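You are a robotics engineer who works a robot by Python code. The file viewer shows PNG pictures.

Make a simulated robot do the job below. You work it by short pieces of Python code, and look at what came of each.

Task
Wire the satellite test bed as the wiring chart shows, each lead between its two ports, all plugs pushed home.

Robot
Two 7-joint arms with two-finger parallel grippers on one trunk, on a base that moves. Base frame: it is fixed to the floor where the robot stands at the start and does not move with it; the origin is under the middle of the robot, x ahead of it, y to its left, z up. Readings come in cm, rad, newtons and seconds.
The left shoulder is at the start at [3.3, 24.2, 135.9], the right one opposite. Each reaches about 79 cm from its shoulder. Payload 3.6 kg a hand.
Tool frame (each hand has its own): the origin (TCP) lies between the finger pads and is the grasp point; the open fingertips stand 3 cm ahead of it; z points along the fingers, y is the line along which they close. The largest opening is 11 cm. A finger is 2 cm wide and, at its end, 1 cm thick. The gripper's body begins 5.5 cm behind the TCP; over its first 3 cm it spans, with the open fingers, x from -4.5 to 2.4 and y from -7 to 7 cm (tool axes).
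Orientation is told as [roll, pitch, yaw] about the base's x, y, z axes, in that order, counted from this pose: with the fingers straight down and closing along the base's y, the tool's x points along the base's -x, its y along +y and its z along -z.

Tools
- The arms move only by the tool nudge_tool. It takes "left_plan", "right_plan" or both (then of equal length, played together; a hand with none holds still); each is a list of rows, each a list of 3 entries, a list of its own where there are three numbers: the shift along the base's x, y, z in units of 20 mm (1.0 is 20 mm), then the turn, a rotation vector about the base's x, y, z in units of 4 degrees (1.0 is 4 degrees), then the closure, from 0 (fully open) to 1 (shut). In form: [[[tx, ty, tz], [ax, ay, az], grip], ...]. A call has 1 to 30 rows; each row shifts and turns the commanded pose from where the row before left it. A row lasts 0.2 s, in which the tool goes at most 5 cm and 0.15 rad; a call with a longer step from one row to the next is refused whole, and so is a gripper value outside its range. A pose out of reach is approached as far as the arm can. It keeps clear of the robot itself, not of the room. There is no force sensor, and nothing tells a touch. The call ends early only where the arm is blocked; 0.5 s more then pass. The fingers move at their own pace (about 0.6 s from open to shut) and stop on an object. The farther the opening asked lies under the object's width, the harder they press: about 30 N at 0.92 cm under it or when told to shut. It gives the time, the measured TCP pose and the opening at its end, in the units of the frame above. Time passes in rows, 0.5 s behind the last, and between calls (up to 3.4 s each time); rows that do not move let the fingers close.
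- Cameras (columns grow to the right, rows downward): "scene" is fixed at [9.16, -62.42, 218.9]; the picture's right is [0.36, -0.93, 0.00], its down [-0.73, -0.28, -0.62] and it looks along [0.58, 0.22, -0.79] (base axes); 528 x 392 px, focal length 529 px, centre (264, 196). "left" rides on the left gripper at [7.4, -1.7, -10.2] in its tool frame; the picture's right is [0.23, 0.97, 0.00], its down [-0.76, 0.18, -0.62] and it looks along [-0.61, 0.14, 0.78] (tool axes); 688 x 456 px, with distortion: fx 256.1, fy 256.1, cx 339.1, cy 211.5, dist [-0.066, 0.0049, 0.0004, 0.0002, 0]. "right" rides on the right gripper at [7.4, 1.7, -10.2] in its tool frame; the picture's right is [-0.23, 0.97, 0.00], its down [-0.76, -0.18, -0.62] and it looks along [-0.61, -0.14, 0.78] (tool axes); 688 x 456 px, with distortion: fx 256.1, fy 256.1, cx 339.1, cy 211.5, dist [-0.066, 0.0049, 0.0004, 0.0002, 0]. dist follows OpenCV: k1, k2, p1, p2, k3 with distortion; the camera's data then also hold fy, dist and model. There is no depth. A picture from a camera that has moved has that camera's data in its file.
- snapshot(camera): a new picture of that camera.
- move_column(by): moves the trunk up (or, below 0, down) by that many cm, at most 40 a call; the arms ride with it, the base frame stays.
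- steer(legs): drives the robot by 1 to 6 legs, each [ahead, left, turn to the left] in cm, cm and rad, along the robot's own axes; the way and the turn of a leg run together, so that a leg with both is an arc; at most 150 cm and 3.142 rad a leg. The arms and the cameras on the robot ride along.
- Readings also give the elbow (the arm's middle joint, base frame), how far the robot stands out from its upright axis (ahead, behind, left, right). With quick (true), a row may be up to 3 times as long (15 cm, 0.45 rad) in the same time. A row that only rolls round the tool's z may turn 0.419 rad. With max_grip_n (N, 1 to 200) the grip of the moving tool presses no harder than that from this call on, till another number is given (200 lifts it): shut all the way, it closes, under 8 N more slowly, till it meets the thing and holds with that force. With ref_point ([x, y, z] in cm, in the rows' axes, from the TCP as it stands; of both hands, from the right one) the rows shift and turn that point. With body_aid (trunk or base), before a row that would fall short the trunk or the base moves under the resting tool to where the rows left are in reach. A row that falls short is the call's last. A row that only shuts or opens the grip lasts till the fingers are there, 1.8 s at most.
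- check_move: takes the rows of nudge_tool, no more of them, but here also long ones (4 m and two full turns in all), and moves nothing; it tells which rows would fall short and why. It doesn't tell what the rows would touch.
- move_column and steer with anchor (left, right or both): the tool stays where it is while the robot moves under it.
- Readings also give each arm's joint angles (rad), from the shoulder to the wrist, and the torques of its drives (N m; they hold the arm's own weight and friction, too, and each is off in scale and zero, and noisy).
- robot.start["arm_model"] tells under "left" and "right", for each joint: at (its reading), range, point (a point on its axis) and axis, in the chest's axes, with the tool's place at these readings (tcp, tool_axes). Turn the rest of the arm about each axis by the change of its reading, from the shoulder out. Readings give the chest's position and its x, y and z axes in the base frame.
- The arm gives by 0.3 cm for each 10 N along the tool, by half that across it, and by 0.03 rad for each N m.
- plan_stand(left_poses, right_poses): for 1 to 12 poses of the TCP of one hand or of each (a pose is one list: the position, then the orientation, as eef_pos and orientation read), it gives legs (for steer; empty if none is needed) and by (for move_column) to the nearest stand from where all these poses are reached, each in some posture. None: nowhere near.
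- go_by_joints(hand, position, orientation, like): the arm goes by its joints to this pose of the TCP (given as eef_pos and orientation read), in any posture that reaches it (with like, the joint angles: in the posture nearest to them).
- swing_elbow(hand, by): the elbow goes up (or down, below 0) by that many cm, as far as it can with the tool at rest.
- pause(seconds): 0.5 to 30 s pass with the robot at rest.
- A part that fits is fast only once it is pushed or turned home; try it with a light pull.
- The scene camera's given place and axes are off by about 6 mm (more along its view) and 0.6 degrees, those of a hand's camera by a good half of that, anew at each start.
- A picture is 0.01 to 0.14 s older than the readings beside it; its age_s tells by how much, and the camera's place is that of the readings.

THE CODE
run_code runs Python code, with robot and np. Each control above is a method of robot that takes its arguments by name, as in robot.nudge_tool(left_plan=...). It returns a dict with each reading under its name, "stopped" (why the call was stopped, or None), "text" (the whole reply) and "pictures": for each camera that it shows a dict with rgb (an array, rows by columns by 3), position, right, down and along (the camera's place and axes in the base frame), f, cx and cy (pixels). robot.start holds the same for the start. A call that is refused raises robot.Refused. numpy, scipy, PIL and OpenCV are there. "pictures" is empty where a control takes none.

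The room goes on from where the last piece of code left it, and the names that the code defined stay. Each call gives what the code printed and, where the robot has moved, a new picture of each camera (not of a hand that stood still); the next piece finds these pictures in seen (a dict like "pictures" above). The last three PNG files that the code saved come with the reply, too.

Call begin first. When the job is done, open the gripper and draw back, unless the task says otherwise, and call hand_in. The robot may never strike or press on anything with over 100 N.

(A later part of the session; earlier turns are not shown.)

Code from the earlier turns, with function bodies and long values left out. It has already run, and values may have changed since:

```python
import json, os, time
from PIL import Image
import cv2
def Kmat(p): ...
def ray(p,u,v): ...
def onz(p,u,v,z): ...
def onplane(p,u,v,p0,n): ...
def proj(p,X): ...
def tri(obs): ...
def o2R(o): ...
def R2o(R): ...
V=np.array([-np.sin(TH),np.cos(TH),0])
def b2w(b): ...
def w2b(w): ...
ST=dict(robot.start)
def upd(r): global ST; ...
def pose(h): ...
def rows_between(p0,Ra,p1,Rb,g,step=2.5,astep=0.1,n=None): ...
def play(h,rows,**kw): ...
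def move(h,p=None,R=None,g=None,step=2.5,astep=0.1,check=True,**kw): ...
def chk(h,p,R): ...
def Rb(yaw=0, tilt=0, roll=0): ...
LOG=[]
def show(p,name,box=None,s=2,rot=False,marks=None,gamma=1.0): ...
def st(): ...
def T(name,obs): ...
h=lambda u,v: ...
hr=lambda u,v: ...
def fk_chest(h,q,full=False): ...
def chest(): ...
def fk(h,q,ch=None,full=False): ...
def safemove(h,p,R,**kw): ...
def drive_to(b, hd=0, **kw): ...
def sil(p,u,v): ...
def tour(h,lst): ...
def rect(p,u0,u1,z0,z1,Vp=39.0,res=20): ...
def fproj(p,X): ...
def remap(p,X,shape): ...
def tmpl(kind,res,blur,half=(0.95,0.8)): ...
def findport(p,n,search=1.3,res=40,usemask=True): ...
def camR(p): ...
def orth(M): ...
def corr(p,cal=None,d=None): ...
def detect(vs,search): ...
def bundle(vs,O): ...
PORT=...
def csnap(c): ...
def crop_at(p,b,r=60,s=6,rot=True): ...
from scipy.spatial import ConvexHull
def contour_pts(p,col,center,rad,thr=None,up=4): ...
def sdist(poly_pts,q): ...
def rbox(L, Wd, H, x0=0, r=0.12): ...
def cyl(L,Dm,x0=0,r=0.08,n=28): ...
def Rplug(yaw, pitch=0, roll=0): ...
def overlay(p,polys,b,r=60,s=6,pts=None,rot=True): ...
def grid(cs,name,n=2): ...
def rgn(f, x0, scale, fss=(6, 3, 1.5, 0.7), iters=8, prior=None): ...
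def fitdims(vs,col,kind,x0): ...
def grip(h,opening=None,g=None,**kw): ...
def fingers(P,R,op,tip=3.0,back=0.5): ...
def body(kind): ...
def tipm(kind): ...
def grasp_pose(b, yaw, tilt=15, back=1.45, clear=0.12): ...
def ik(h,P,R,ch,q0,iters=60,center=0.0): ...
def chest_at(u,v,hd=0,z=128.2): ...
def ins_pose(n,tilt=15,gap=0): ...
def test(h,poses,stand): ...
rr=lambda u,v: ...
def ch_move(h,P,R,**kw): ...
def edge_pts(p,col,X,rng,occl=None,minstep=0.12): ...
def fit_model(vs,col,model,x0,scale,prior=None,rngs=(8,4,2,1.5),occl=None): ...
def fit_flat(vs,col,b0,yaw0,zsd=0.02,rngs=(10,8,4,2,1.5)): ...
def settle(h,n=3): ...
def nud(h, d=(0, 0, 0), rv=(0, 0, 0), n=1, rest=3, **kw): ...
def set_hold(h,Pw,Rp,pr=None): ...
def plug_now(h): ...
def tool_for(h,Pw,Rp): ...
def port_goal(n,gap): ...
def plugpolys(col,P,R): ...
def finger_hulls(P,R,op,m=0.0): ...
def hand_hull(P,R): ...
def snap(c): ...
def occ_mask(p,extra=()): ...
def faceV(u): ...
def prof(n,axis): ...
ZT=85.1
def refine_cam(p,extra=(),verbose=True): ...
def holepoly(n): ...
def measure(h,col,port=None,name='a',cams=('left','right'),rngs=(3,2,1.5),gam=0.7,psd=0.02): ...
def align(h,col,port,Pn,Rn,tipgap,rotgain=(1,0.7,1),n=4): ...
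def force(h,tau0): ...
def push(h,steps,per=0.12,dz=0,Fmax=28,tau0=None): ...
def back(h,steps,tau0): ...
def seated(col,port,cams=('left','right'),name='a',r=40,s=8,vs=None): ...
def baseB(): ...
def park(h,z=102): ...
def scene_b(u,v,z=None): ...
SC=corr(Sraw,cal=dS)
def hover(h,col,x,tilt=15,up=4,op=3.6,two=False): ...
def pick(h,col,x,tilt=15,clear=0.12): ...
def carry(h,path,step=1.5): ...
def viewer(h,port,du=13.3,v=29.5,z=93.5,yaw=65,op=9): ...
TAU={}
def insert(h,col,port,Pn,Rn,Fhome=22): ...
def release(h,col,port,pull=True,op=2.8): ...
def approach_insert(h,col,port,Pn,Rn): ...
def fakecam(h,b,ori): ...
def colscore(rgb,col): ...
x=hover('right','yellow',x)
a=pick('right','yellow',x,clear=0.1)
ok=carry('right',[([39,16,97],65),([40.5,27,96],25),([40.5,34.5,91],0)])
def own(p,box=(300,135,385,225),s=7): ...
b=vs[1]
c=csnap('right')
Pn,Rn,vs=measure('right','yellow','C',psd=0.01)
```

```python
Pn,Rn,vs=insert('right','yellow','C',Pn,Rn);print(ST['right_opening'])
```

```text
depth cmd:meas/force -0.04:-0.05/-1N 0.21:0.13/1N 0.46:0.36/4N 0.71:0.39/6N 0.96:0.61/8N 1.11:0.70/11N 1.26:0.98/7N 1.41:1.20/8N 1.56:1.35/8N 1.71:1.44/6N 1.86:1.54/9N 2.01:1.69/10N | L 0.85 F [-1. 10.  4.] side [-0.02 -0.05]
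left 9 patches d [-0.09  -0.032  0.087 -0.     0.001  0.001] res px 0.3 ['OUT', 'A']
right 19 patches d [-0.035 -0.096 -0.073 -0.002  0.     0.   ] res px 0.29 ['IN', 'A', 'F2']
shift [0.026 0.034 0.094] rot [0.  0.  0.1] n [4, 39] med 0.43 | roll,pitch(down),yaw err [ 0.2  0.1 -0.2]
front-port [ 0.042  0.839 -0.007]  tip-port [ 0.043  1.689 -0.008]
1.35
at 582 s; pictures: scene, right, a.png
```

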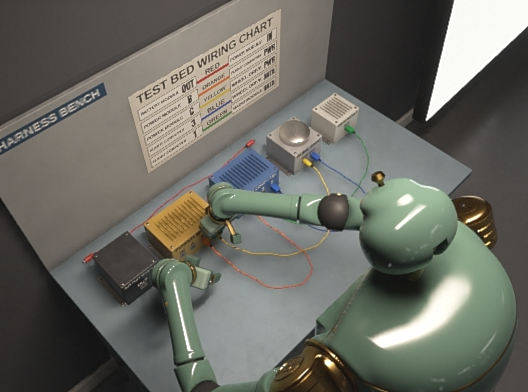

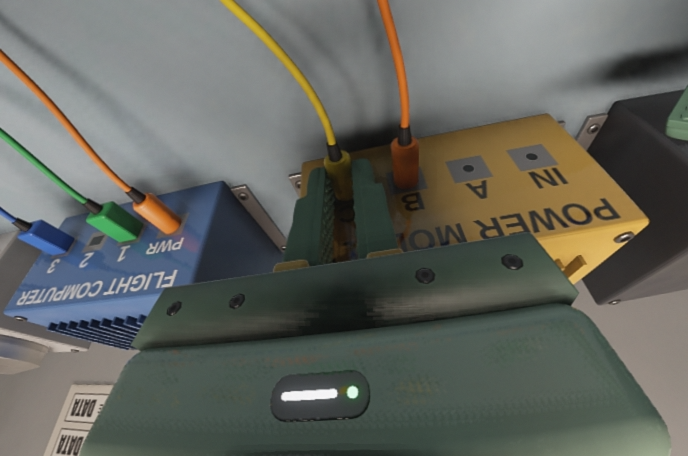

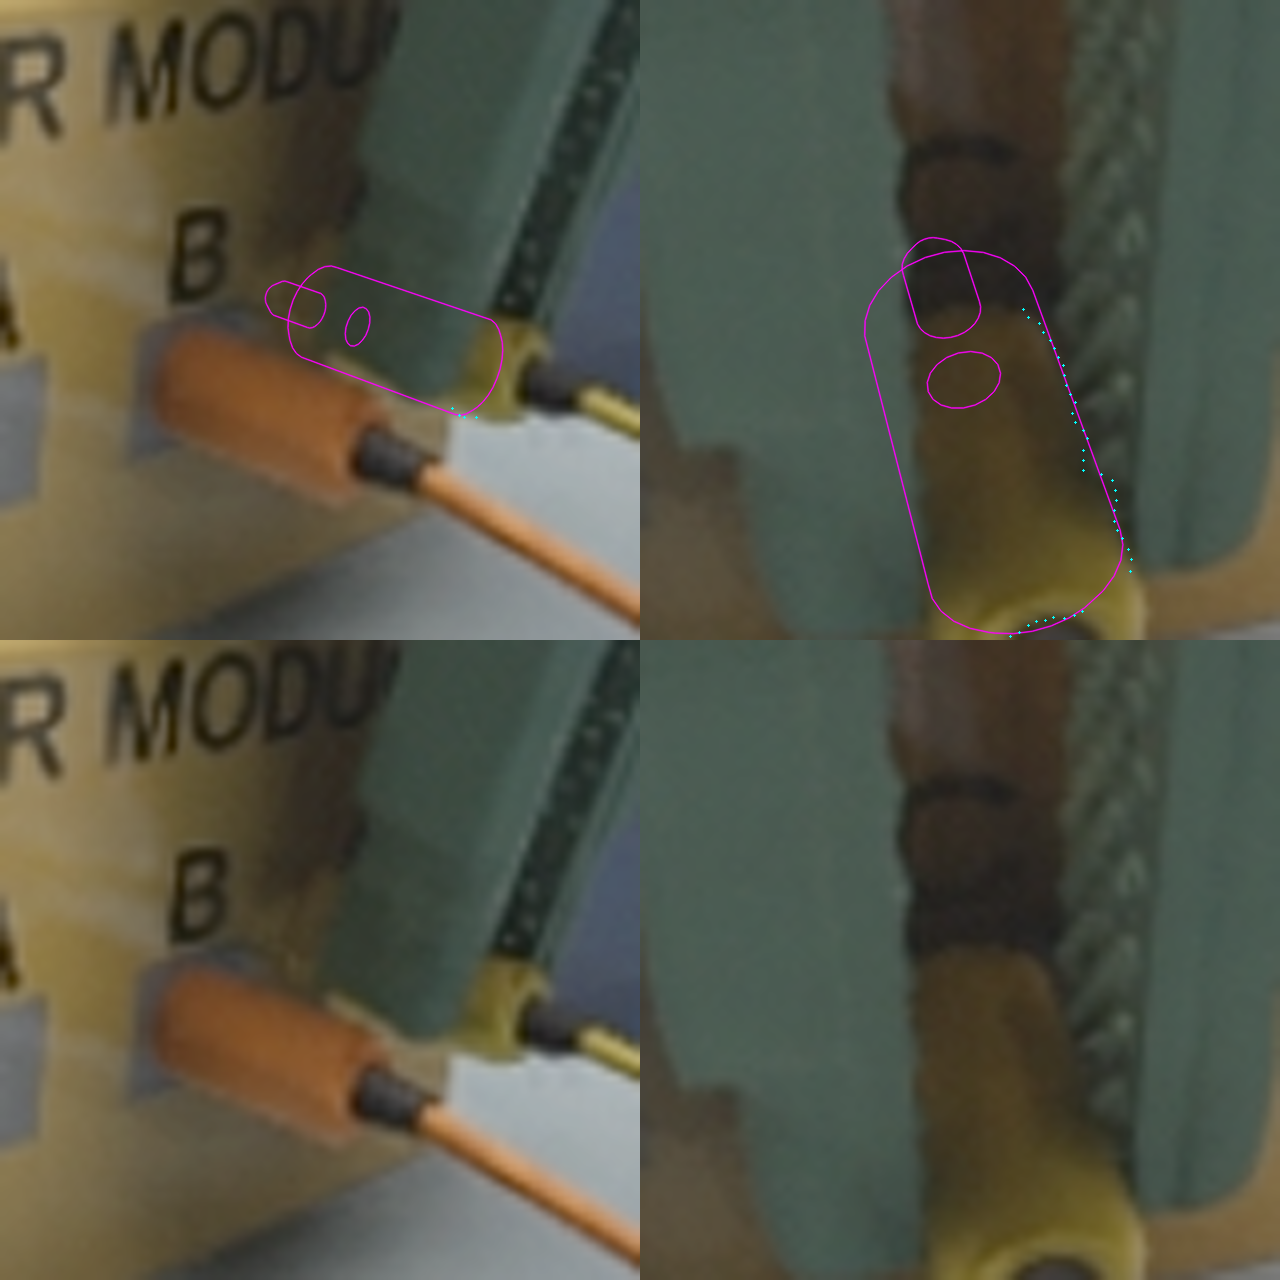

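```python
set_hold('right',*port_goal('C',0.1))
Pn,Rn,vs=measure('right','yellow','C',psd=0.05,rngs=(4,3,2,1.5))
P,R=pose('right');print('fingertip centre vs port',w2b(P+3*R[:,2])-PORT['C'])
```

```text
left 9 patches d [-0.09  -0.032  0.087 -0.     0.001  0.001] res px 0.3 ['OUT', 'A']
right 19 patches d [-0.034 -0.096 -0.073 -0.002  0.     0.   ] res px 0.3 ['IN', 'A', 'F2']
shift [0.008 0.127 0.06 ] rot [-0.   0.9 -0.2] n [21, 66] med 0.3 | roll,pitch(down),yaw err [-0.   0.9 -0.2]
front-port [0.008 0.027 0.06 ]  tip-port [0.009 0.877 0.047]
fingertip centre vs port [ 0.012 -1.245  0.073]
at 582 s; pictures: a.png
```

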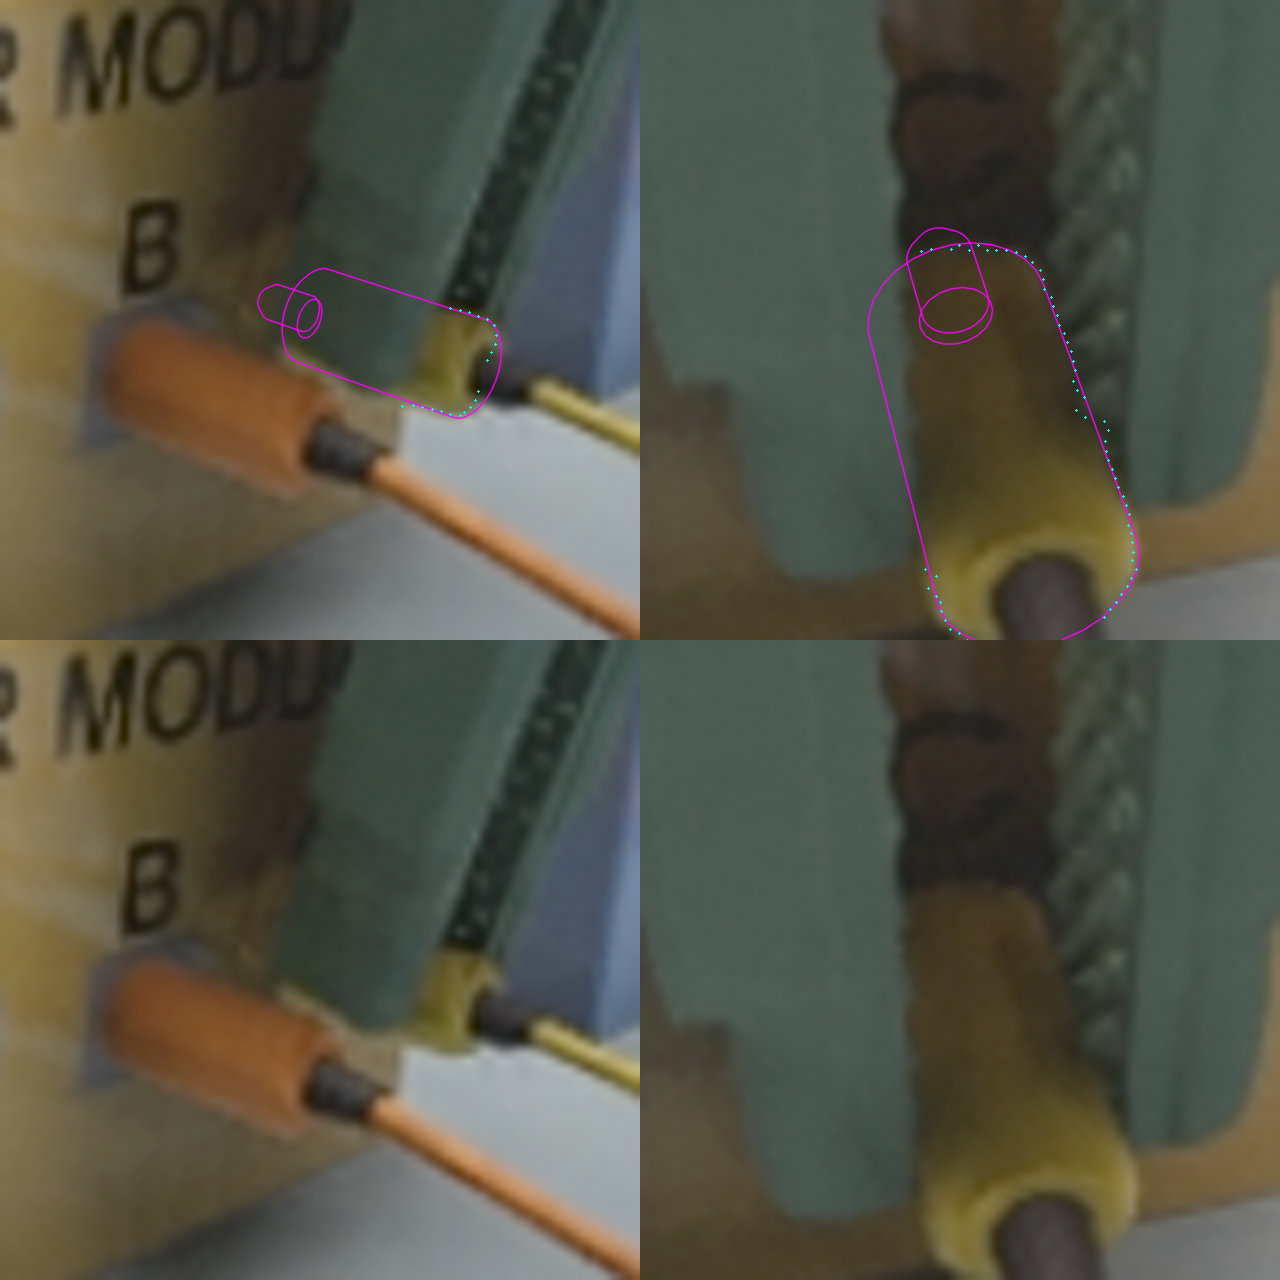

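```python
nud('right',[0,-0.3,0],n=2);print(force('right',TAU['right']).round(0))
grip('right',2.3)
P,R=pose('right');tipc=w2b(P+3*R[:,2])-PORT['C'];print(tipc)
nud('right',np.array([0.08,-1.65,-0.85])-tipc,n=3)
P,R=pose('right');print(w2b(P+3*R[:,2])-PORT['C'])
TAU['right']=np.array(ST['right_joint torques'])
print(grip('right',g=1.0));settle('right')
set_hold('right',*port_goal('C',0.0))
push('right',[0.15]*8,tau0=TAU['right'],Fmax=21)
Pn,Rn,vs=measure('right','yellow','C',psd=0.01)
```

```text
[-0.  2.  3.]
[ 0.05  -1.22  -0.019]
[ 0.03  -1.667 -0.819]
1.36
cmd 0.15 moved [0.   0.   0.01] lag 0.15 rot [-0.1 -0.1  0. ] F [-1.  7.  1.] open 1.35
cmd 0.30 moved [-0.    0.01  0.02] lag 0.29 rot [-0.3 -0.1 -0.1] F [-2. 11.  0.] open 1.35
cmd 0.45 moved [-0.    0.01  0.02] lag 0.44 rot [-0.3 -0.2 -0.1] F [-3. 16. -2.] open 1.35
cmd 0.60 moved [-0.01  0.02  0.02] lag 0.58 rot [-0.6 -0.2 -0. ] F [-3. 21. -3.] open 1.35
left 10 patches d [-0.106 -0.038  0.007  0.     0.002 -0.001] res px 0.17 ['OUT', 'A']
right 16 patches d [-0.212  0.018  0.007 -0.002  0.001 -0.001] res px 0.23 ['IN', 'A', 'F2']
shift [ 0.014 -0.001  0.099] rot [-0.  -0.3 -0.2] n [15, 56] med 0.38 | roll,pitch(down),yaw err [-0.2  0.3 -0.2]
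front-port [ 0.014 -0.006  0.093]  tip-port [0.015 0.844 0.088]
at 590 s; pictures: scene, right, a.png
```

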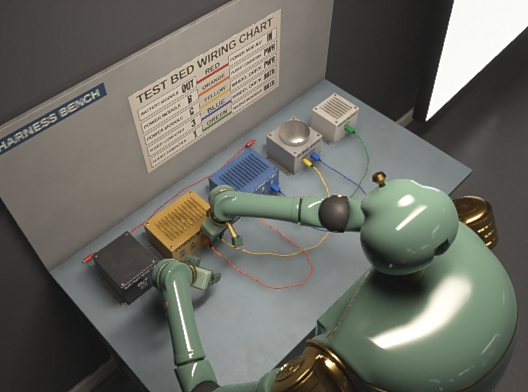

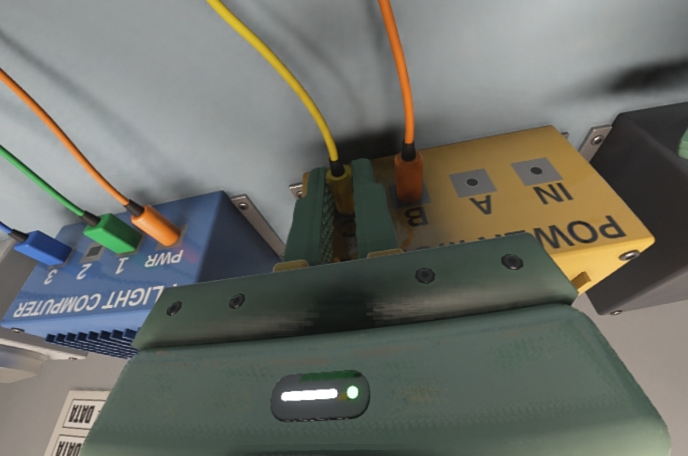

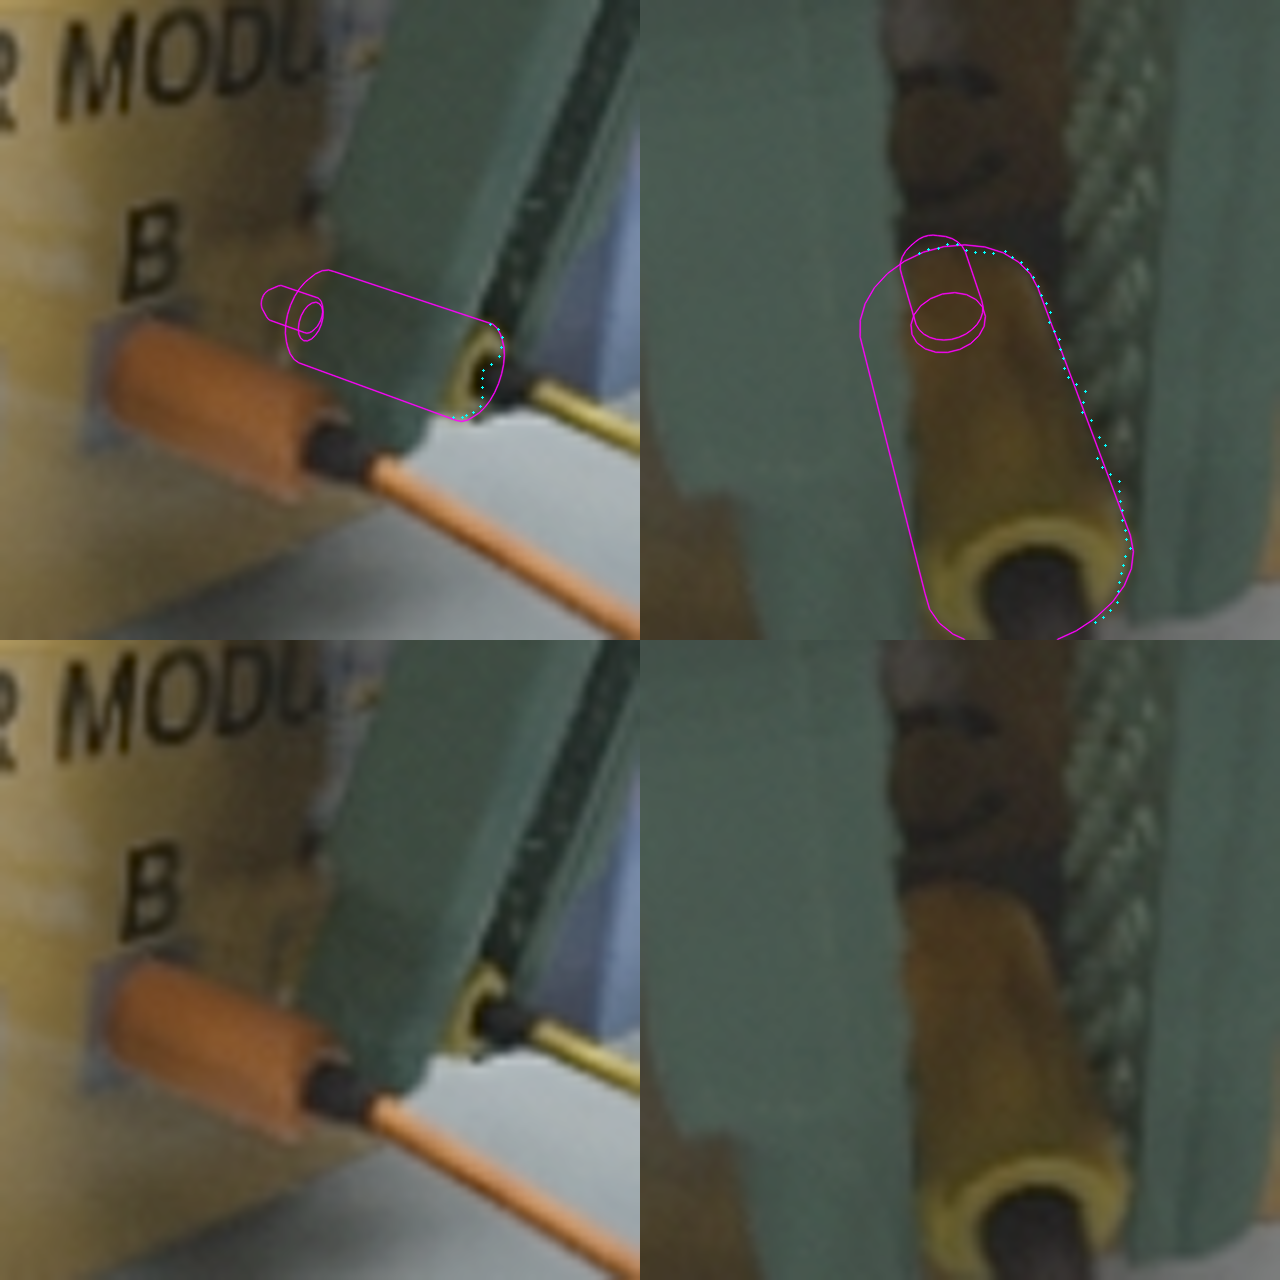

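```python
release('right','yellow','C',op=2.3)
park('left');park('right');st()
```

```text
back cmd:meas/force 0.35:-0.02/10N 0.60:-0.02/3N 0.75:-0.03/-1N 0.85:-0.04/-5N 0.50:-0.03/2N 0.25:-0.01/11N 0.60:-0.02/3N
left 8 patches d [-0.039 -0.048 -0.085 -0.001  0.001 -0.   ] res px 0.15 ['OUT', 'A']
right 21 patches d [-0.064 -0.032  0.001 -0.001  0.     0.   ] res px 0.29 ['IN', 'A', 'F2']
C yellow front-port [-0.01  0.08 -0.03] rot [ 0.  1. -0.] n [55, 66] med 0.33
left B [ 19.252  20.989 101.98 ] ori [ -0.1 -32.1  45.6] open 9.0 q [0.415, 0.646, -0.452, 2.258, 1.258, -1.972, 1.084] elbow [ -2.537  -6.828 104.82 ]
right B [ 59.329  20.738 101.93 ] ori [  0.2 -32.2  86. ] open 2.26 q [0.443, 0.654, -0.496, 2.257, 1.253, -1.958, 1.105] elbow [ 81.529  -6.825 105.16 ]
base B [ 39.307 -23.095   0.   ] hd -0.45362823703381927 chest [ 39.355 -19.91  128.32 ] [0.4122, 0.9079, -0.0759] out [47.7, 32.4, 49.4, 49.5] [-39.6, 36.7] t 605.2
at 605 s; pictures: scene, right, left, a.png
```

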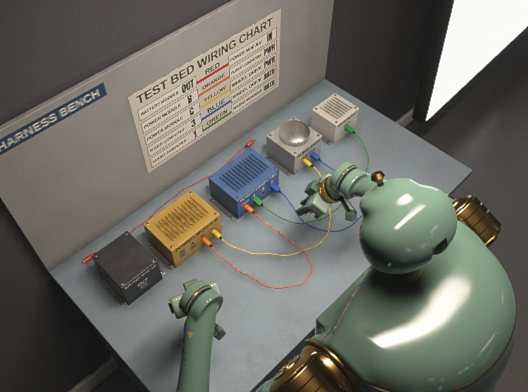

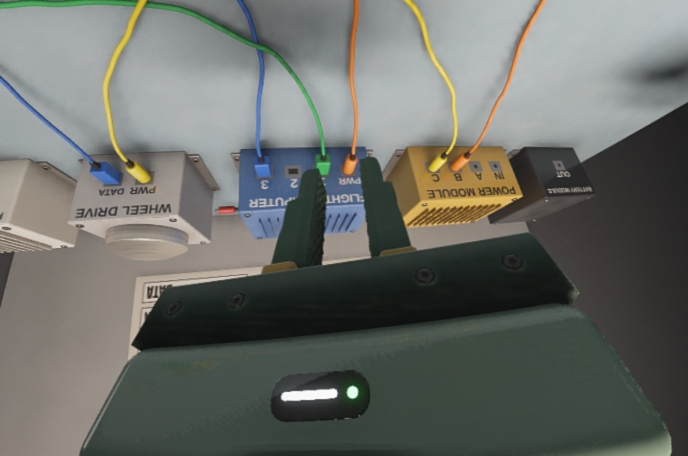

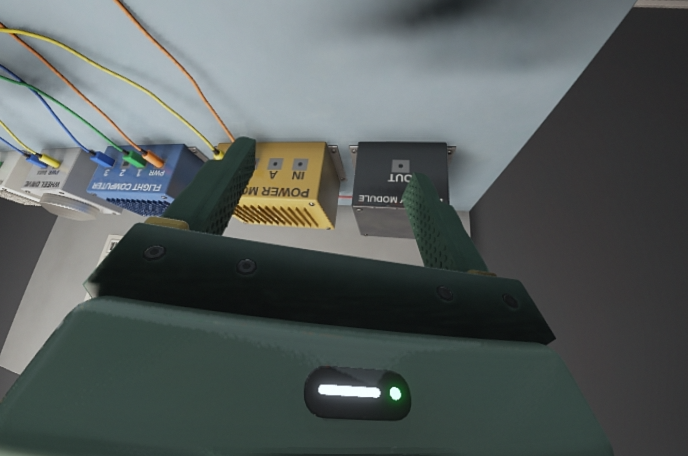

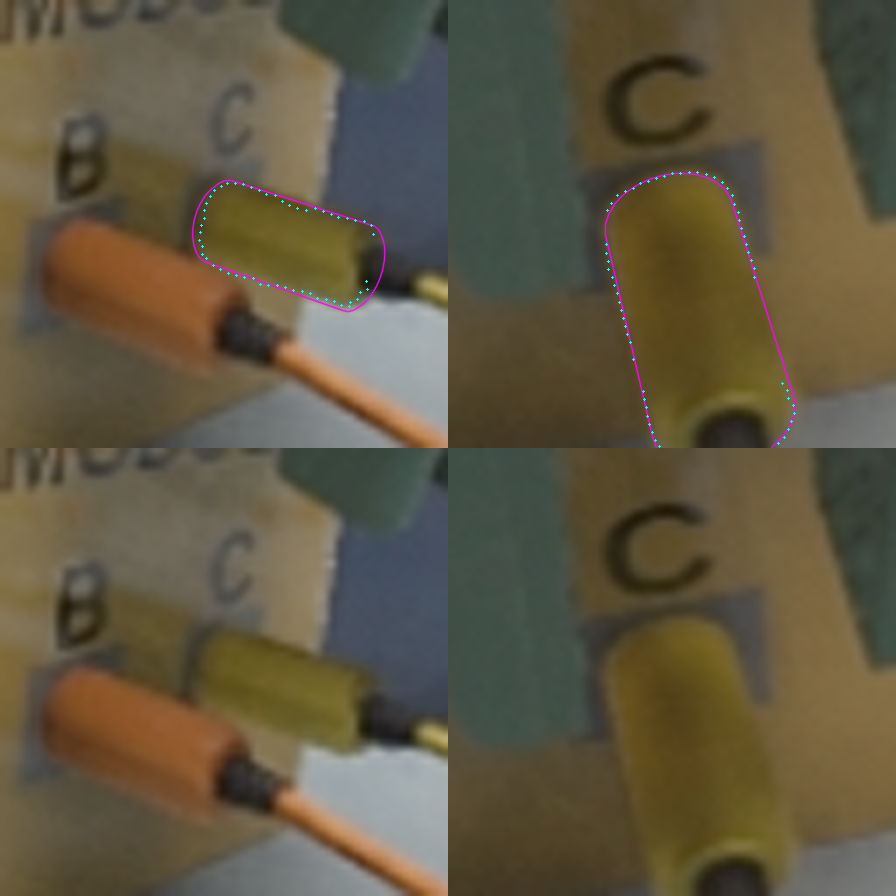

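```python
a,b,c,d=[corr(v) for v in LOG[:4]]
h_=lambda u,v:((u+.5)/2-.5,(v+.5)/2-.5)
hr=lambda u,v:h_(1375-u,911-v)
T('corner',[(a,*hr(555,684)),(b,*h_(859,341)),(c,*h_(906,206)),(d,*h_(906,246))])
T('bat top BL',[(a,*hr(806,526)),(b,*h_(649,421)),(c,*h_(651,376))])
T('bat bot FL',[(a,*hr(997,727)),(b,*h_(504,159)),(c,*h_(428,200)),(d,*h_(317,238))])
for q,uv in [(b,h_(700,402)),(c,h_(705,510)),(c,h_(800,365)),(d,h_(760,372))]: print('panel foot',w2b(onz(q,*uv,ZT)))
xr,ov=fit_flat([a,b,c,d],'red',[8.7,59.3,0],90,rngs=(6,4,2,1.5));grid(ov,'a')
for q,uv in [(c,h_(745,100)),(c,h_(783,0)),(d,h_(688,115)),(d,h_(725,0))]: print('room wall',w2b(onz(q,*uv,0)))
for uv in [(0,62.7),(110,18)]: print('panel top',w2b(onplane(SC,*( (0,127.5) if uv[0]==0 else (232,0)),b2w([0,64,0]),V)))
```

```text
corner [-0.566 64.185 84.918] [0.27 0.21 0.11 0.15]
bat top BL [ 9.364 53.232 94.846] [0.11 0.07 0.09]
bat bot FL [ 9.544 39.609 85.16 ] [0.22 0.04 0.1  0.09]
panel foot [14.223 64.557 85.1  ]
panel foot [26.504 64.403 85.1  ]
panel foot [10.887 64.179 85.1  ]
panel foot [13.227 64.282 85.1  ]
fit red [ 8.539 59.557 85.799 89.582] n 188 med 0.31
room wall [ 2.596 66.248  0.   ]
room wall [-14.391  65.146   0.   ]
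room wall [72.228 66.62   0.   ]
room wall [45.831 65.678  0.   ]
panel top [  6.667  64.    137.315]
panel top [ 73.51   64.    138.002]
at 605 s; pictures: a.png
```

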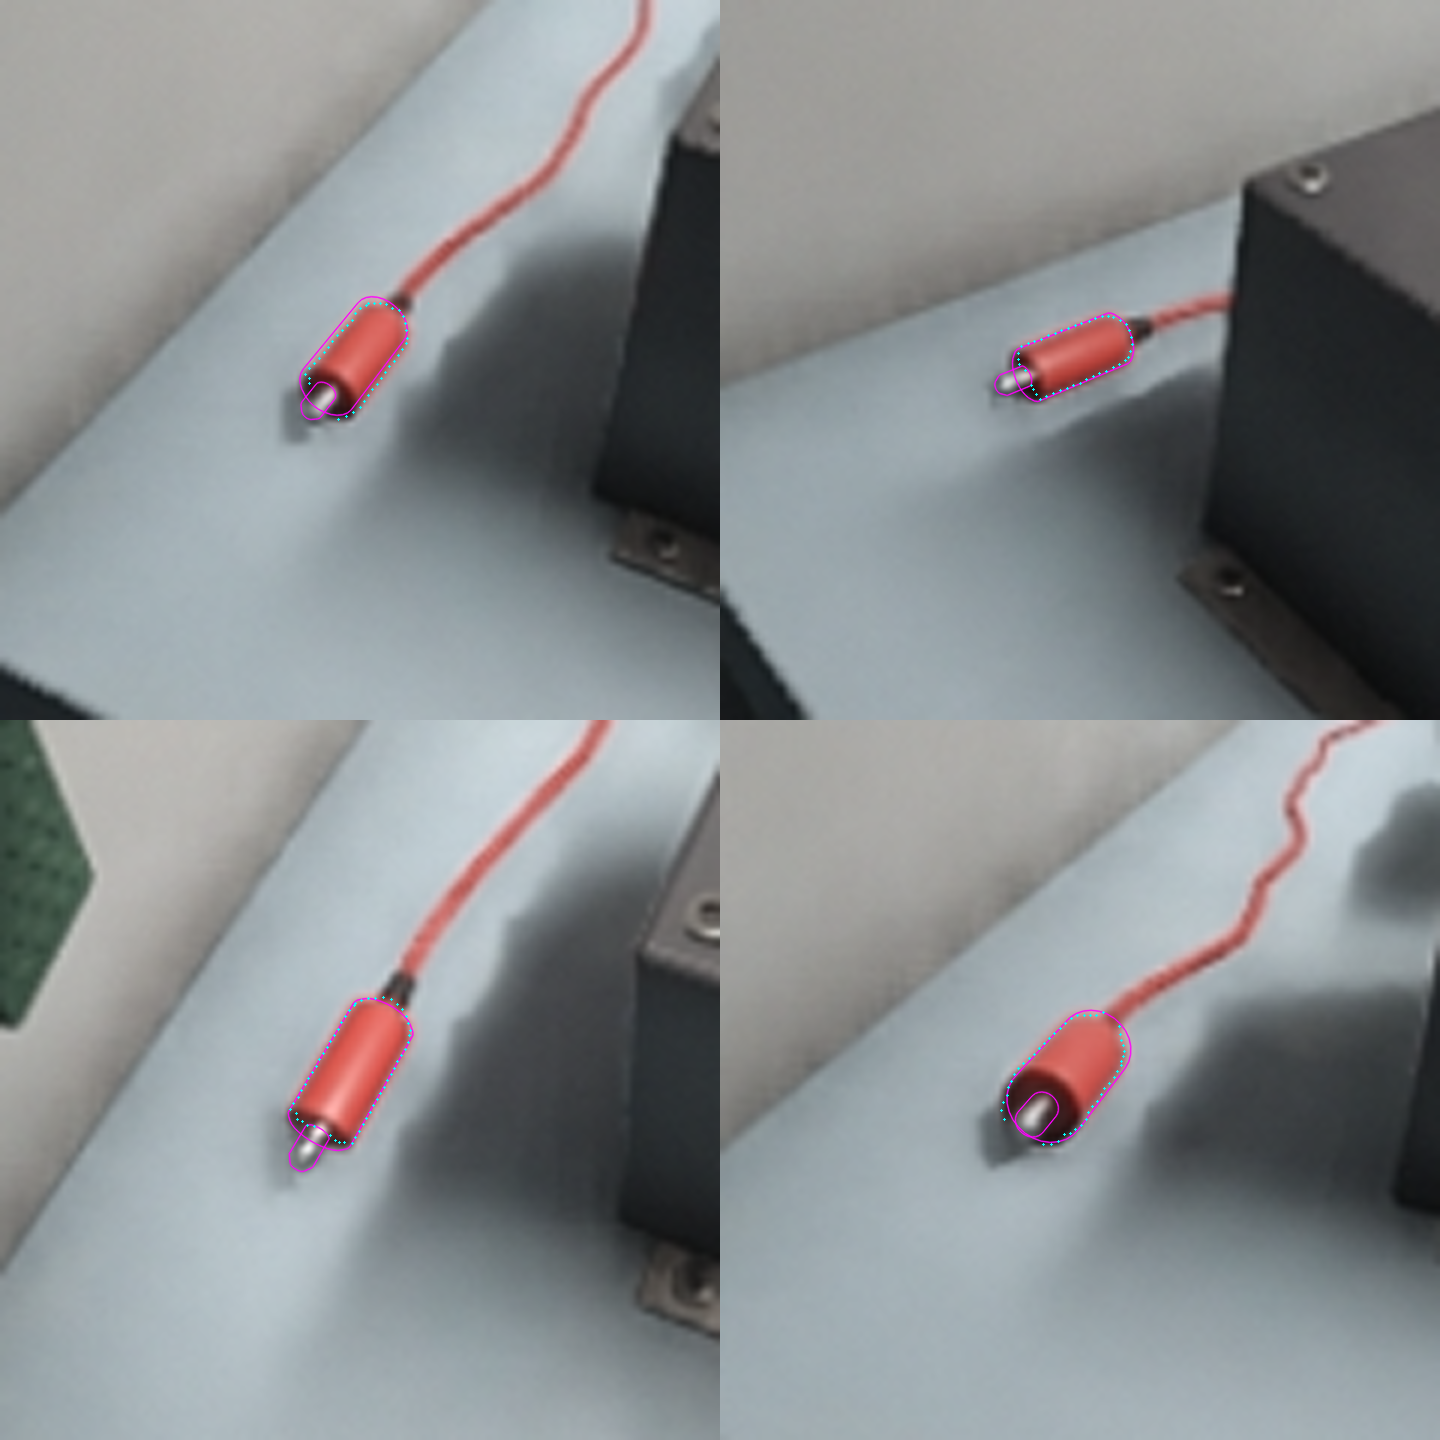

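```python
grip('left',3.0);grip('right',11)
safemove('left',b2w([30,22,101]),Rb(-80,35))
safemove('right',b2w([47,20,113]),Rb(80,45))
def gripper_pts(cam_y=-1.7):
    bx=np.array([[x,y,z] for x in(-4.5,2.4) for y in(-7,7) for z in(-5.5,-8.5)])
    bx2=np.array([[x,y,z] for x in(-4.5,3.0) for y in(-7,7) for z in(-8.5,-11.5)])
    t=np.linspace(0,6.28,16);wr=np.array([[5.2*np.cos(a),5.2*np.sin(a),z] for a in t for z in(-11.5,-24)])
    cm=np.array([[7.4+x,cam_y+y,-10.2+z] for x in(-1.5,3) for y in(-2.5,2.5) for z in(-3,1)])
    return [bx,bx2,wr,cm]
def showgrip(p,name):
    P,R=p['L'];c=cv2.resize((255*(p['rgb']/255.)**0.7).astype(np.uint8),None,fx=2,fy=2,interpolation=cv2.INTER_CUBIC)
    for X,colr in zip(gripper_pts(),[(255,0,255),(0,255,255),(255,255,0),(255,0,0)]):
        q=fproj(p,P+X@R.T);q=q[q[:,0]>-900];q=q[ConvexHull(q).vertices];cv2.polylines(c,[np.round((q+.5)*2-.5).astype(np.int32)],True,colr,1,cv2.LINE_AA)
    Image.fromarray(np.ascontiguousarray(c[:620][::-1,::-1])).save(name+'.png')
g1=csnap('right');showgrip(g1,'a')
safemove('left',b2w([28,22,101]),Rb(-10,35))
g2=csnap('right');showgrip(g2,'b');st()
```

```text
left B [ 28.064  22.022 100.92 ] ori [ -0.1 -35.   55.7] open 2.99 q [0.44, 0.293, -0.611, 2.178, 0.937, -2.175, 1.325] elbow [  7.96   -4.443 100.61 ]
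right B [ 47.185  19.962 113.22 ] ori [ -0.5 -44.9 146.3] open 10.98 q [0.803, 0.501, -0.527, 2.066, 1.936, -1.89, 0.274] elbow [ 77.219   2.093 108.67 ]
base B [ 39.307 -23.095   0.   ] hd -0.45362823703381927 chest [ 39.372 -19.924 128.32 ] [0.4123, 0.9079, -0.0758] out [49.7, 32.4, 38.5, 45.2] [-39.6, 36.7] t 615.0
at 615 s; pictures: scene, right, left, a.png, b.png
```

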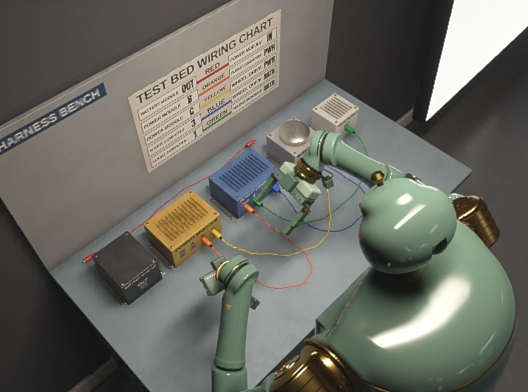

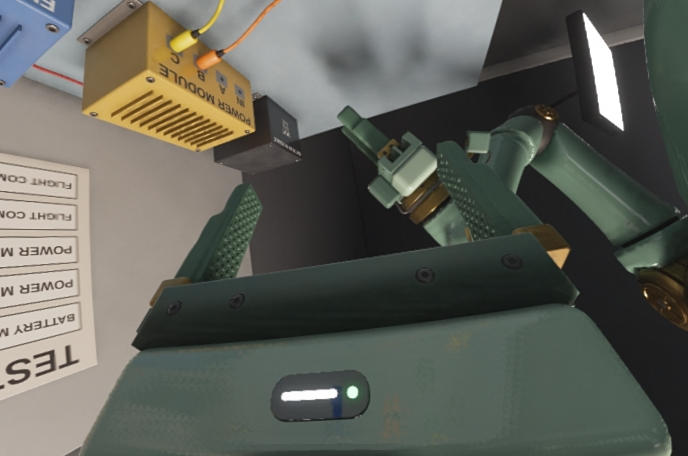

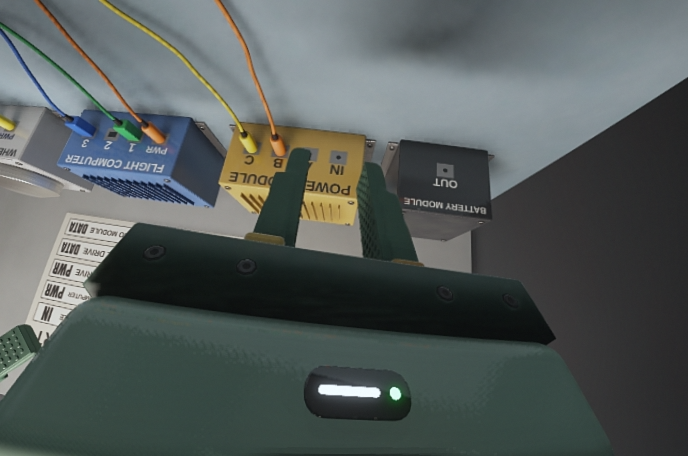

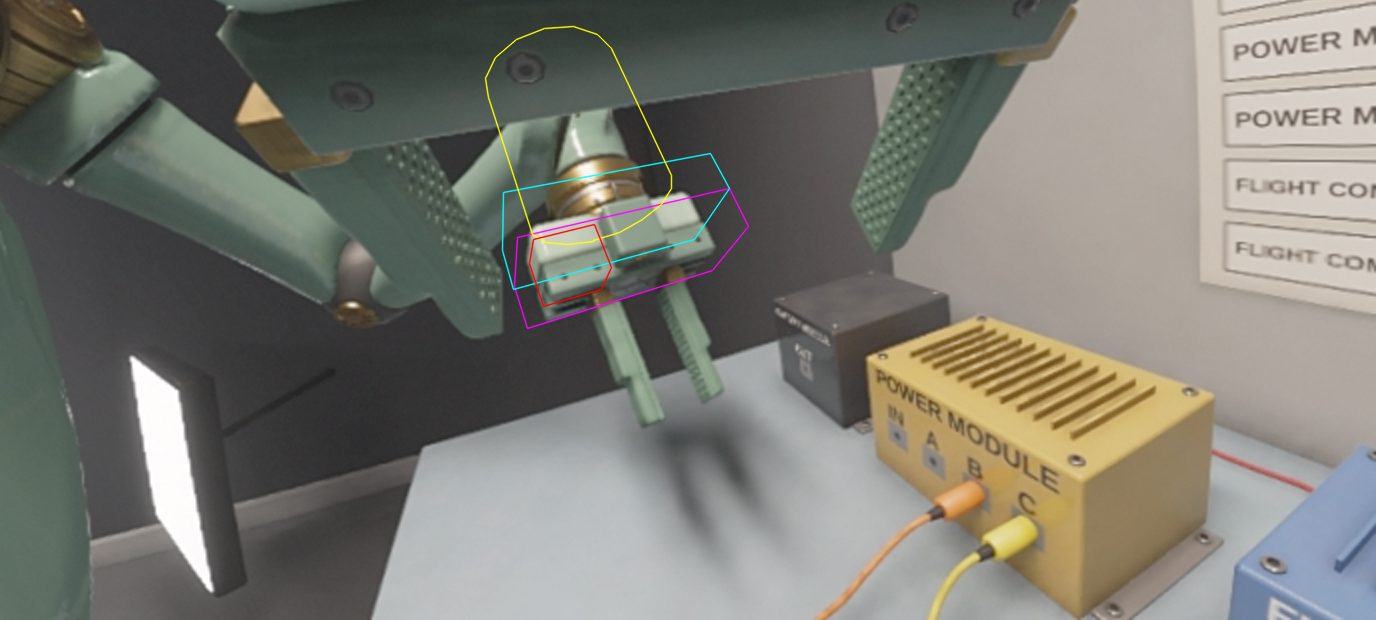

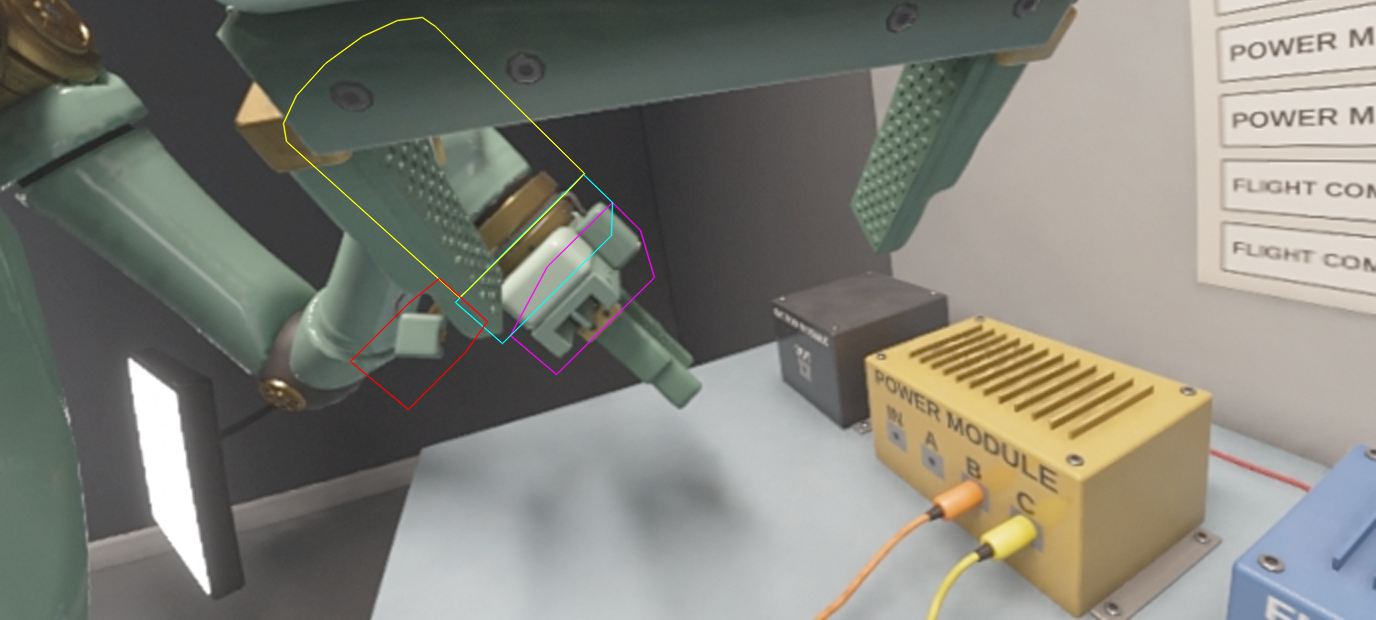

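```python
q=csnap('left');P,R=q['L']
for uv in[(135,222),(520,278),(556,340),(83,290),(71,266)]:
    print(uv,[((onplane(q,*uv,P+z*R[:,2],R[:,2])-P)@R).round(2) for z in(-5.5,-6.5)])
def boxpts(xs,ys,zs,n=5): return np.array([[x,y,z] for x in np.linspace(*xs,n) for y in np.linspace(*ys,2*n+1) for z in np.linspace(*zs,n)])
t=np.linspace(0,6.28,24)
GB=np.vstack([boxpts((-2.4,2.4),(-6.2,6.2),(-5.5,-10.5)),boxpts((-4.5,-2.4),(-2.3,2.3),(-6,-10)),boxpts((6,10),(-4,.6),(-9,-13)),np.array([[4.6*np.cos(a),4.6*np.sin(a),z] for a in t for z in(-10.5,-14,-18,-23)])])
P,R=g1['L'];c=cv2.resize(g1['rgb'],None,fx=5,fy=5,interpolation=cv2.INTER_CUBIC)
for X in(boxpts((-2.4,2.4),(-6.2,6.2),(-5.5,-10.5),2),boxpts((-4.5,-2.4),(-2.3,2.3),(-6,-10),2)):
    u=fproj(g1,P+X@R.T);u=u[ConvexHull(u).vertices];cv2.polylines(c,[np.round((u+.5)*5-.5).astype(np.int32)],True,(255,0,255),1,cv2.LINE_AA)
Image.fromarray(np.ascontiguousarray(c[450:1300,1500:2300][::-1,::-1])).save('a.png')
def boxdist(X,lo,hi):
    d=np.maximum(np.array(lo)-X,X-np.array(hi));return (np.linalg.norm(np.maximum(d,0),axis=1)+np.minimum(d.max(1),0)).min()
def clear_(P,R):
    X=w2b(P+GB@R.T);return boxdist(X,[-.6,64.2,80],[120,70,138]),67-X[:,1].max(),boxdist(X,[9.4,39.4,85],[21.3,53.3,95]),boxdist(X,[-.6,-.5,81],[119,66,ZT])
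def red_pose(c,yaw,tilt,roll,op=2.6,clear=0.08):
    R=Rb(yaw,tilt,roll)
    tips=np.array([[x,s*y,3-dz] for x in(-1,1) for s in(-1,1) for y,dz in((op/2,0),(op/2+.6,0),(op/2+1,.35))])@R.T
    z=ZT+clear-tips[:,2].min()
    # centre of the pad strip at the plug's axis height goes over the plug's centre
    pad=np.array([[x,0,zz] for x in np.linspace(-1,1,41) for zz in np.linspace(0,3,61)]);pw=pad@R.T;s=abs(z+pw[:,2]-(ZT+.72))<0.03
    if s.sum()<2: return None,R,0,0
    m=pw[s].mean(0);width=np.ptp(pw[s]@Rplug(yaw)[:,0]);depth=(ZT+.72-(z+pw[:,2].min()))
    return np.r_[b2w([c[0],c[1],0])[:2]-m[:2],z],R,width,depth
res=[]
for yaw in(-90,-80,-75,-70,-65):
    for tilt in(20,30,40,50,55):
        for roll in(0,5,8,11):
            P,R,w,dp=red_pose((10.0,59.55),yaw,tilt,roll)
            if P is None: continue
            cl=clear_(P,R);res.append((min(cl),yaw,tilt,roll,w,dp,cl))
for yaw in(-90,-80,-75,-70,-65):
    for r_ in sorted([r for r in res if r[1]==yaw],key=lambda r:-r[0])[:5]: print(r_[1:4],'width %.2f depth %.2f'%r_[4:6],np.round(r_[6],2))
```

```text
(135, 222) [array([ 2.14, -5.46, -5.5 ]), array([ 3.23, -4.59, -6.5 ])]
(520, 278) [array([ 2.23,  5.92, -5.5 ]), array([ 3.3 ,  4.43, -6.5 ])]
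(556, 340) [array([-1.55, 11.01, -5.5 ]), array([ 0.31,  8.46, -6.5 ])]
(83, 290) [array([-1.78, -8.37, -5.5 ]), array([ 0.13, -6.9 , -6.5 ])]
(71, 266) [array([-0.39, -8.2 , -5.5 ]), array([ 1.22, -6.76, -6.5 ])]
(-90, 30, 11) width 0.69 depth 0.28 [-0.22  2.58  0.87  5.8 ]
(-90, 40, 11) width 0.60 depth 0.28 [-0.42  2.38  2.3   4.77]
(-90, 20, 8) width 1.22 depth 0.38 [-0.5   2.3  -0.4   6.92]
(-90, 20, 11) width 0.95 depth 0.28 [-0.06  2.74 -0.51  6.63]
(-90, 30, 8) width 0.92 depth 0.38 [-0.62  2.18  0.95  6.08]
(-80, 40, 11) width 0.60 depth 0.28 [0.74 3.54 0.92 4.29]
(-80, 50, 11) width 0.60 depth 0.28 [0.71 3.51 2.3  2.88]
(-80, 55, 11) width 0.61 depth 0.28 [0.63 3.43 2.91 2.28]
(-80, 50, 8) width 0.78 depth 0.38 [0.39 3.19 2.33 2.96]
(-80, 55, 8) width 0.83 depth 0.38 [0.39 3.19 2.95 2.36]
(-75, 55, 11) width 0.61 depth 0.28 [1.38 4.18 2.18 1.79]
(-75, 50, 11) width 0.60 depth 0.28 [1.31 4.11 1.58 2.46]
(-75, 55, 8) width 0.83 depth 0.38 [0.96 3.76 2.25 1.83]
(-75, 50, 8) width 0.78 depth 0.38 [0.85 3.65 1.64 2.5 ]
(-75, 55, 5) width 1.04 depth 0.47 [0.54 3.34 2.31 1.87]
(-70, 55, 8) width 0.83 depth 0.38 [1.5  4.3  1.52 1.28]
(-70, 55, 11) width 0.61 depth 0.28 [1.93 4.73 1.43 1.2 ]
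(-70, 55, 5) width 1.04 depth 0.47 [1.09 3.89 1.62 1.35]
(-70, 50, 8) width 0.78 depth 0.38 [1.34 4.14 0.92 1.94]
(-70, 50, 5) width 0.99 depth 0.47 [0.92 3.72 1.06 2.04]
(-65, 55, 0) width 1.40 depth 0.64 [1.05 3.85 1.1  0.69]
(-65, 55, 8) width 0.83 depth 0.38 [2.06 4.86 0.78 0.67]
(-65, 55, 5) width 1.04 depth 0.47 [1.66 4.46 0.91 0.67]
(-65, 55, 11) width 0.61 depth 0.28 [2.48 5.28 0.66 0.69]
(-65, 50, 0) width 1.31 depth 0.64 [0.8  3.6  0.58 1.47]
at 615 s; pictures: a.png
```

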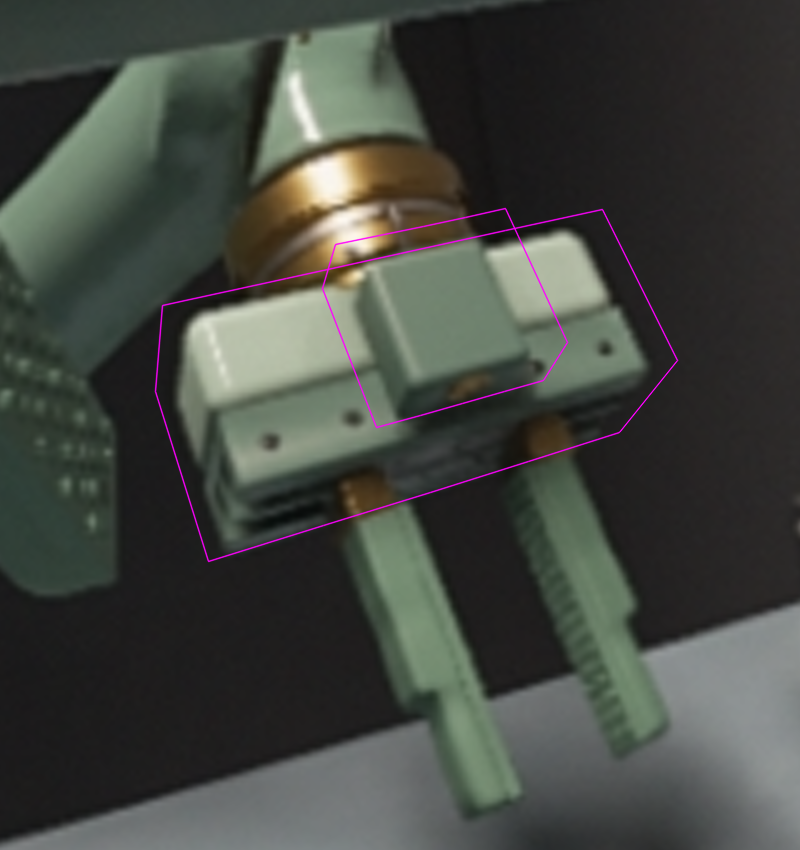

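```python
Pr,Rr_,w,dp=red_pose((10.0,59.55),-70,51,3,op=3.0);print(w2b(Pr),w,dp,np.round(clear_(Pr,Rr_),2))
def tp(c,yaw,dz=0):
    P,R,_,_=red_pose(c,yaw,51,3,op=3.0);return P+[0,0,dz],R
ps=[tp((10,59.55),-70),tp((3,55),-60,4),tp((3,40),-35,4),tp((6,24),-25,0)]
def test2(h,poses,stand):
    out=[]
    for P,R in poses:
        q,e,m,pts=ik(h,P,R,chest_at(*stand),[0.6,0.3,-0.5,1.6,1.0,-1.5,0.9],center=0.1)
        out.append('e%.1f m%.2f q4 %.2f q6 %.2f elb%s'%(e,m,q[3],q[5],w2b(pts[3]).round(0)))
    print(stand,' | '.join(out))
for s in[(-34,5,-55),(-35,10,-55),(-35,10,-45),(-36,14,-60),(-33,3,-45)]: test2('left',ps,s)
```

```text
[ 8.553 58.905 87.951] 1.1010983409733115 0.5300944918898125 [0.68 3.48 1.23 1.92]
(-34, 5, -55) e0.0 m0.72 q4 1.08 q6 -0.70 elb[-32.  45. 105.] | e0.0 m0.82 q4 1.64 q6 -1.15 elb[-40.  44. 102.] | e0.0 m0.45 q4 1.64 q6 -1.86 elb[-33.  34.  99.] | e0.0 m0.02 q4 1.01 q6 -2.09 elb[-25.  24. 104.]
(-35, 10, -55) e0.0 m0.67 q4 1.18 q6 -0.79 elb[-33.  49. 104.] | e0.0 m0.76 q4 1.70 q6 -1.25 elb[-40.  47. 101.] | e0.0 m0.35 q4 1.57 q6 -1.94 elb[-32.  37. 100.] | e10.0 m0.00 q4 0.80 q6 -2.12 elb[-24.  29. 105.]
(-35, 10, -45) e0.0 m0.47 q4 0.88 q6 -0.64 elb[-32.  47. 107.] | e0.0 m0.61 q4 1.51 q6 -1.17 elb[-40.  46. 102.] | e0.0 m0.25 q4 1.41 q6 -1.86 elb[-33.  36. 102.] | e20.9 m0.00 q4 0.71 q6 -2.01 elb[-28.  30. 105.]
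(-36, 14, -60) e0.0 m0.71 q4 1.34 q6 -0.90 elb[-34.  52. 102.] | e0.0 m0.72 q4 1.79 q6 -1.36 elb[-39.  51. 100.] | e0.0 m0.32 q4 1.57 q6 -2.04 elb[-32.  39.  99.] | e15.1 m0.00 q4 0.70 q6 -2.17 elb[-23.  32. 105.]
(-33, 3, -45) e0.0 m0.50 q4 0.68 q6 -0.52 elb[-30.  42. 109.] | e0.0 m0.69 q4 1.44 q6 -1.04 elb[-39.  41. 103.] | e0.0 m0.39 q4 1.51 q6 -1.75 elb[-34.  32. 101.] | e3.6 m0.00 q4 0.93 q6 -1.98 elb[-26.  23. 105.]
at 615 s; pictures: none, as the robot has not moved
```

```python
safemove('right',b2w([59,18,106]),Rb(20,35));safemove('left',b2w([24,20,104]),Rb(-5,40))
drive_to([30,-42],0);drive_to([-26,-42],0);drive_to([-36,-20],-60);st()
drive_to([-34.5,6],-60);st()
```

```text
left B [ -7.611  15.213 103.98 ] ori [  0.1 -40.    2.4] open 2.99 q [0.361, 0.347, -0.522, 2.361, 0.937, -2.269, 1.403] elbow [-39.958  16.936 100.09 ]
right B [  9.09  -15.882 105.9  ] ori [  0.4 -35.   27.3] open 10.98 q [0.504, 0.761, -0.527, 2.419, 1.349, -2.004, 1.278] elbow [  1.405 -49.439 107.67 ]
base B [-36.103 -20.12    0.   ] hd -59.06721067891703 chest [-33.665 -18.662 128.16 ] [0.9899, 0.1202, -0.0758] out [45.4, 29.4, 40.4, 52.1] [-39.6, 36.8] t 630.2
left B [ -5.686  41.105 104.03 ] ori [ -0.2 -40.    1.4] open 2.99 q [0.361, 0.347, -0.522, 2.361, 0.937, -2.267, 1.403] elbow [-37.779  42.798 100.45 ]
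right B [ 10.504   9.782 105.91 ] ori [  0.3 -34.8  26.3] open 10.98 q [0.504, 0.761, -0.527, 2.419, 1.349, -2.004, 1.279] elbow [  1.927 -23.887 107.46 ]
base B [-34.424   6.275   0.   ] hd -59.98394315112635 chest [-32.228   7.614 128.24 ] [0.9916, 0.1046, -0.0759] out [45.4, 29.2, 40.5, 52.1] [-39.6, 36.8] t 632.8
at 633 s; pictures: scene, right, left
```

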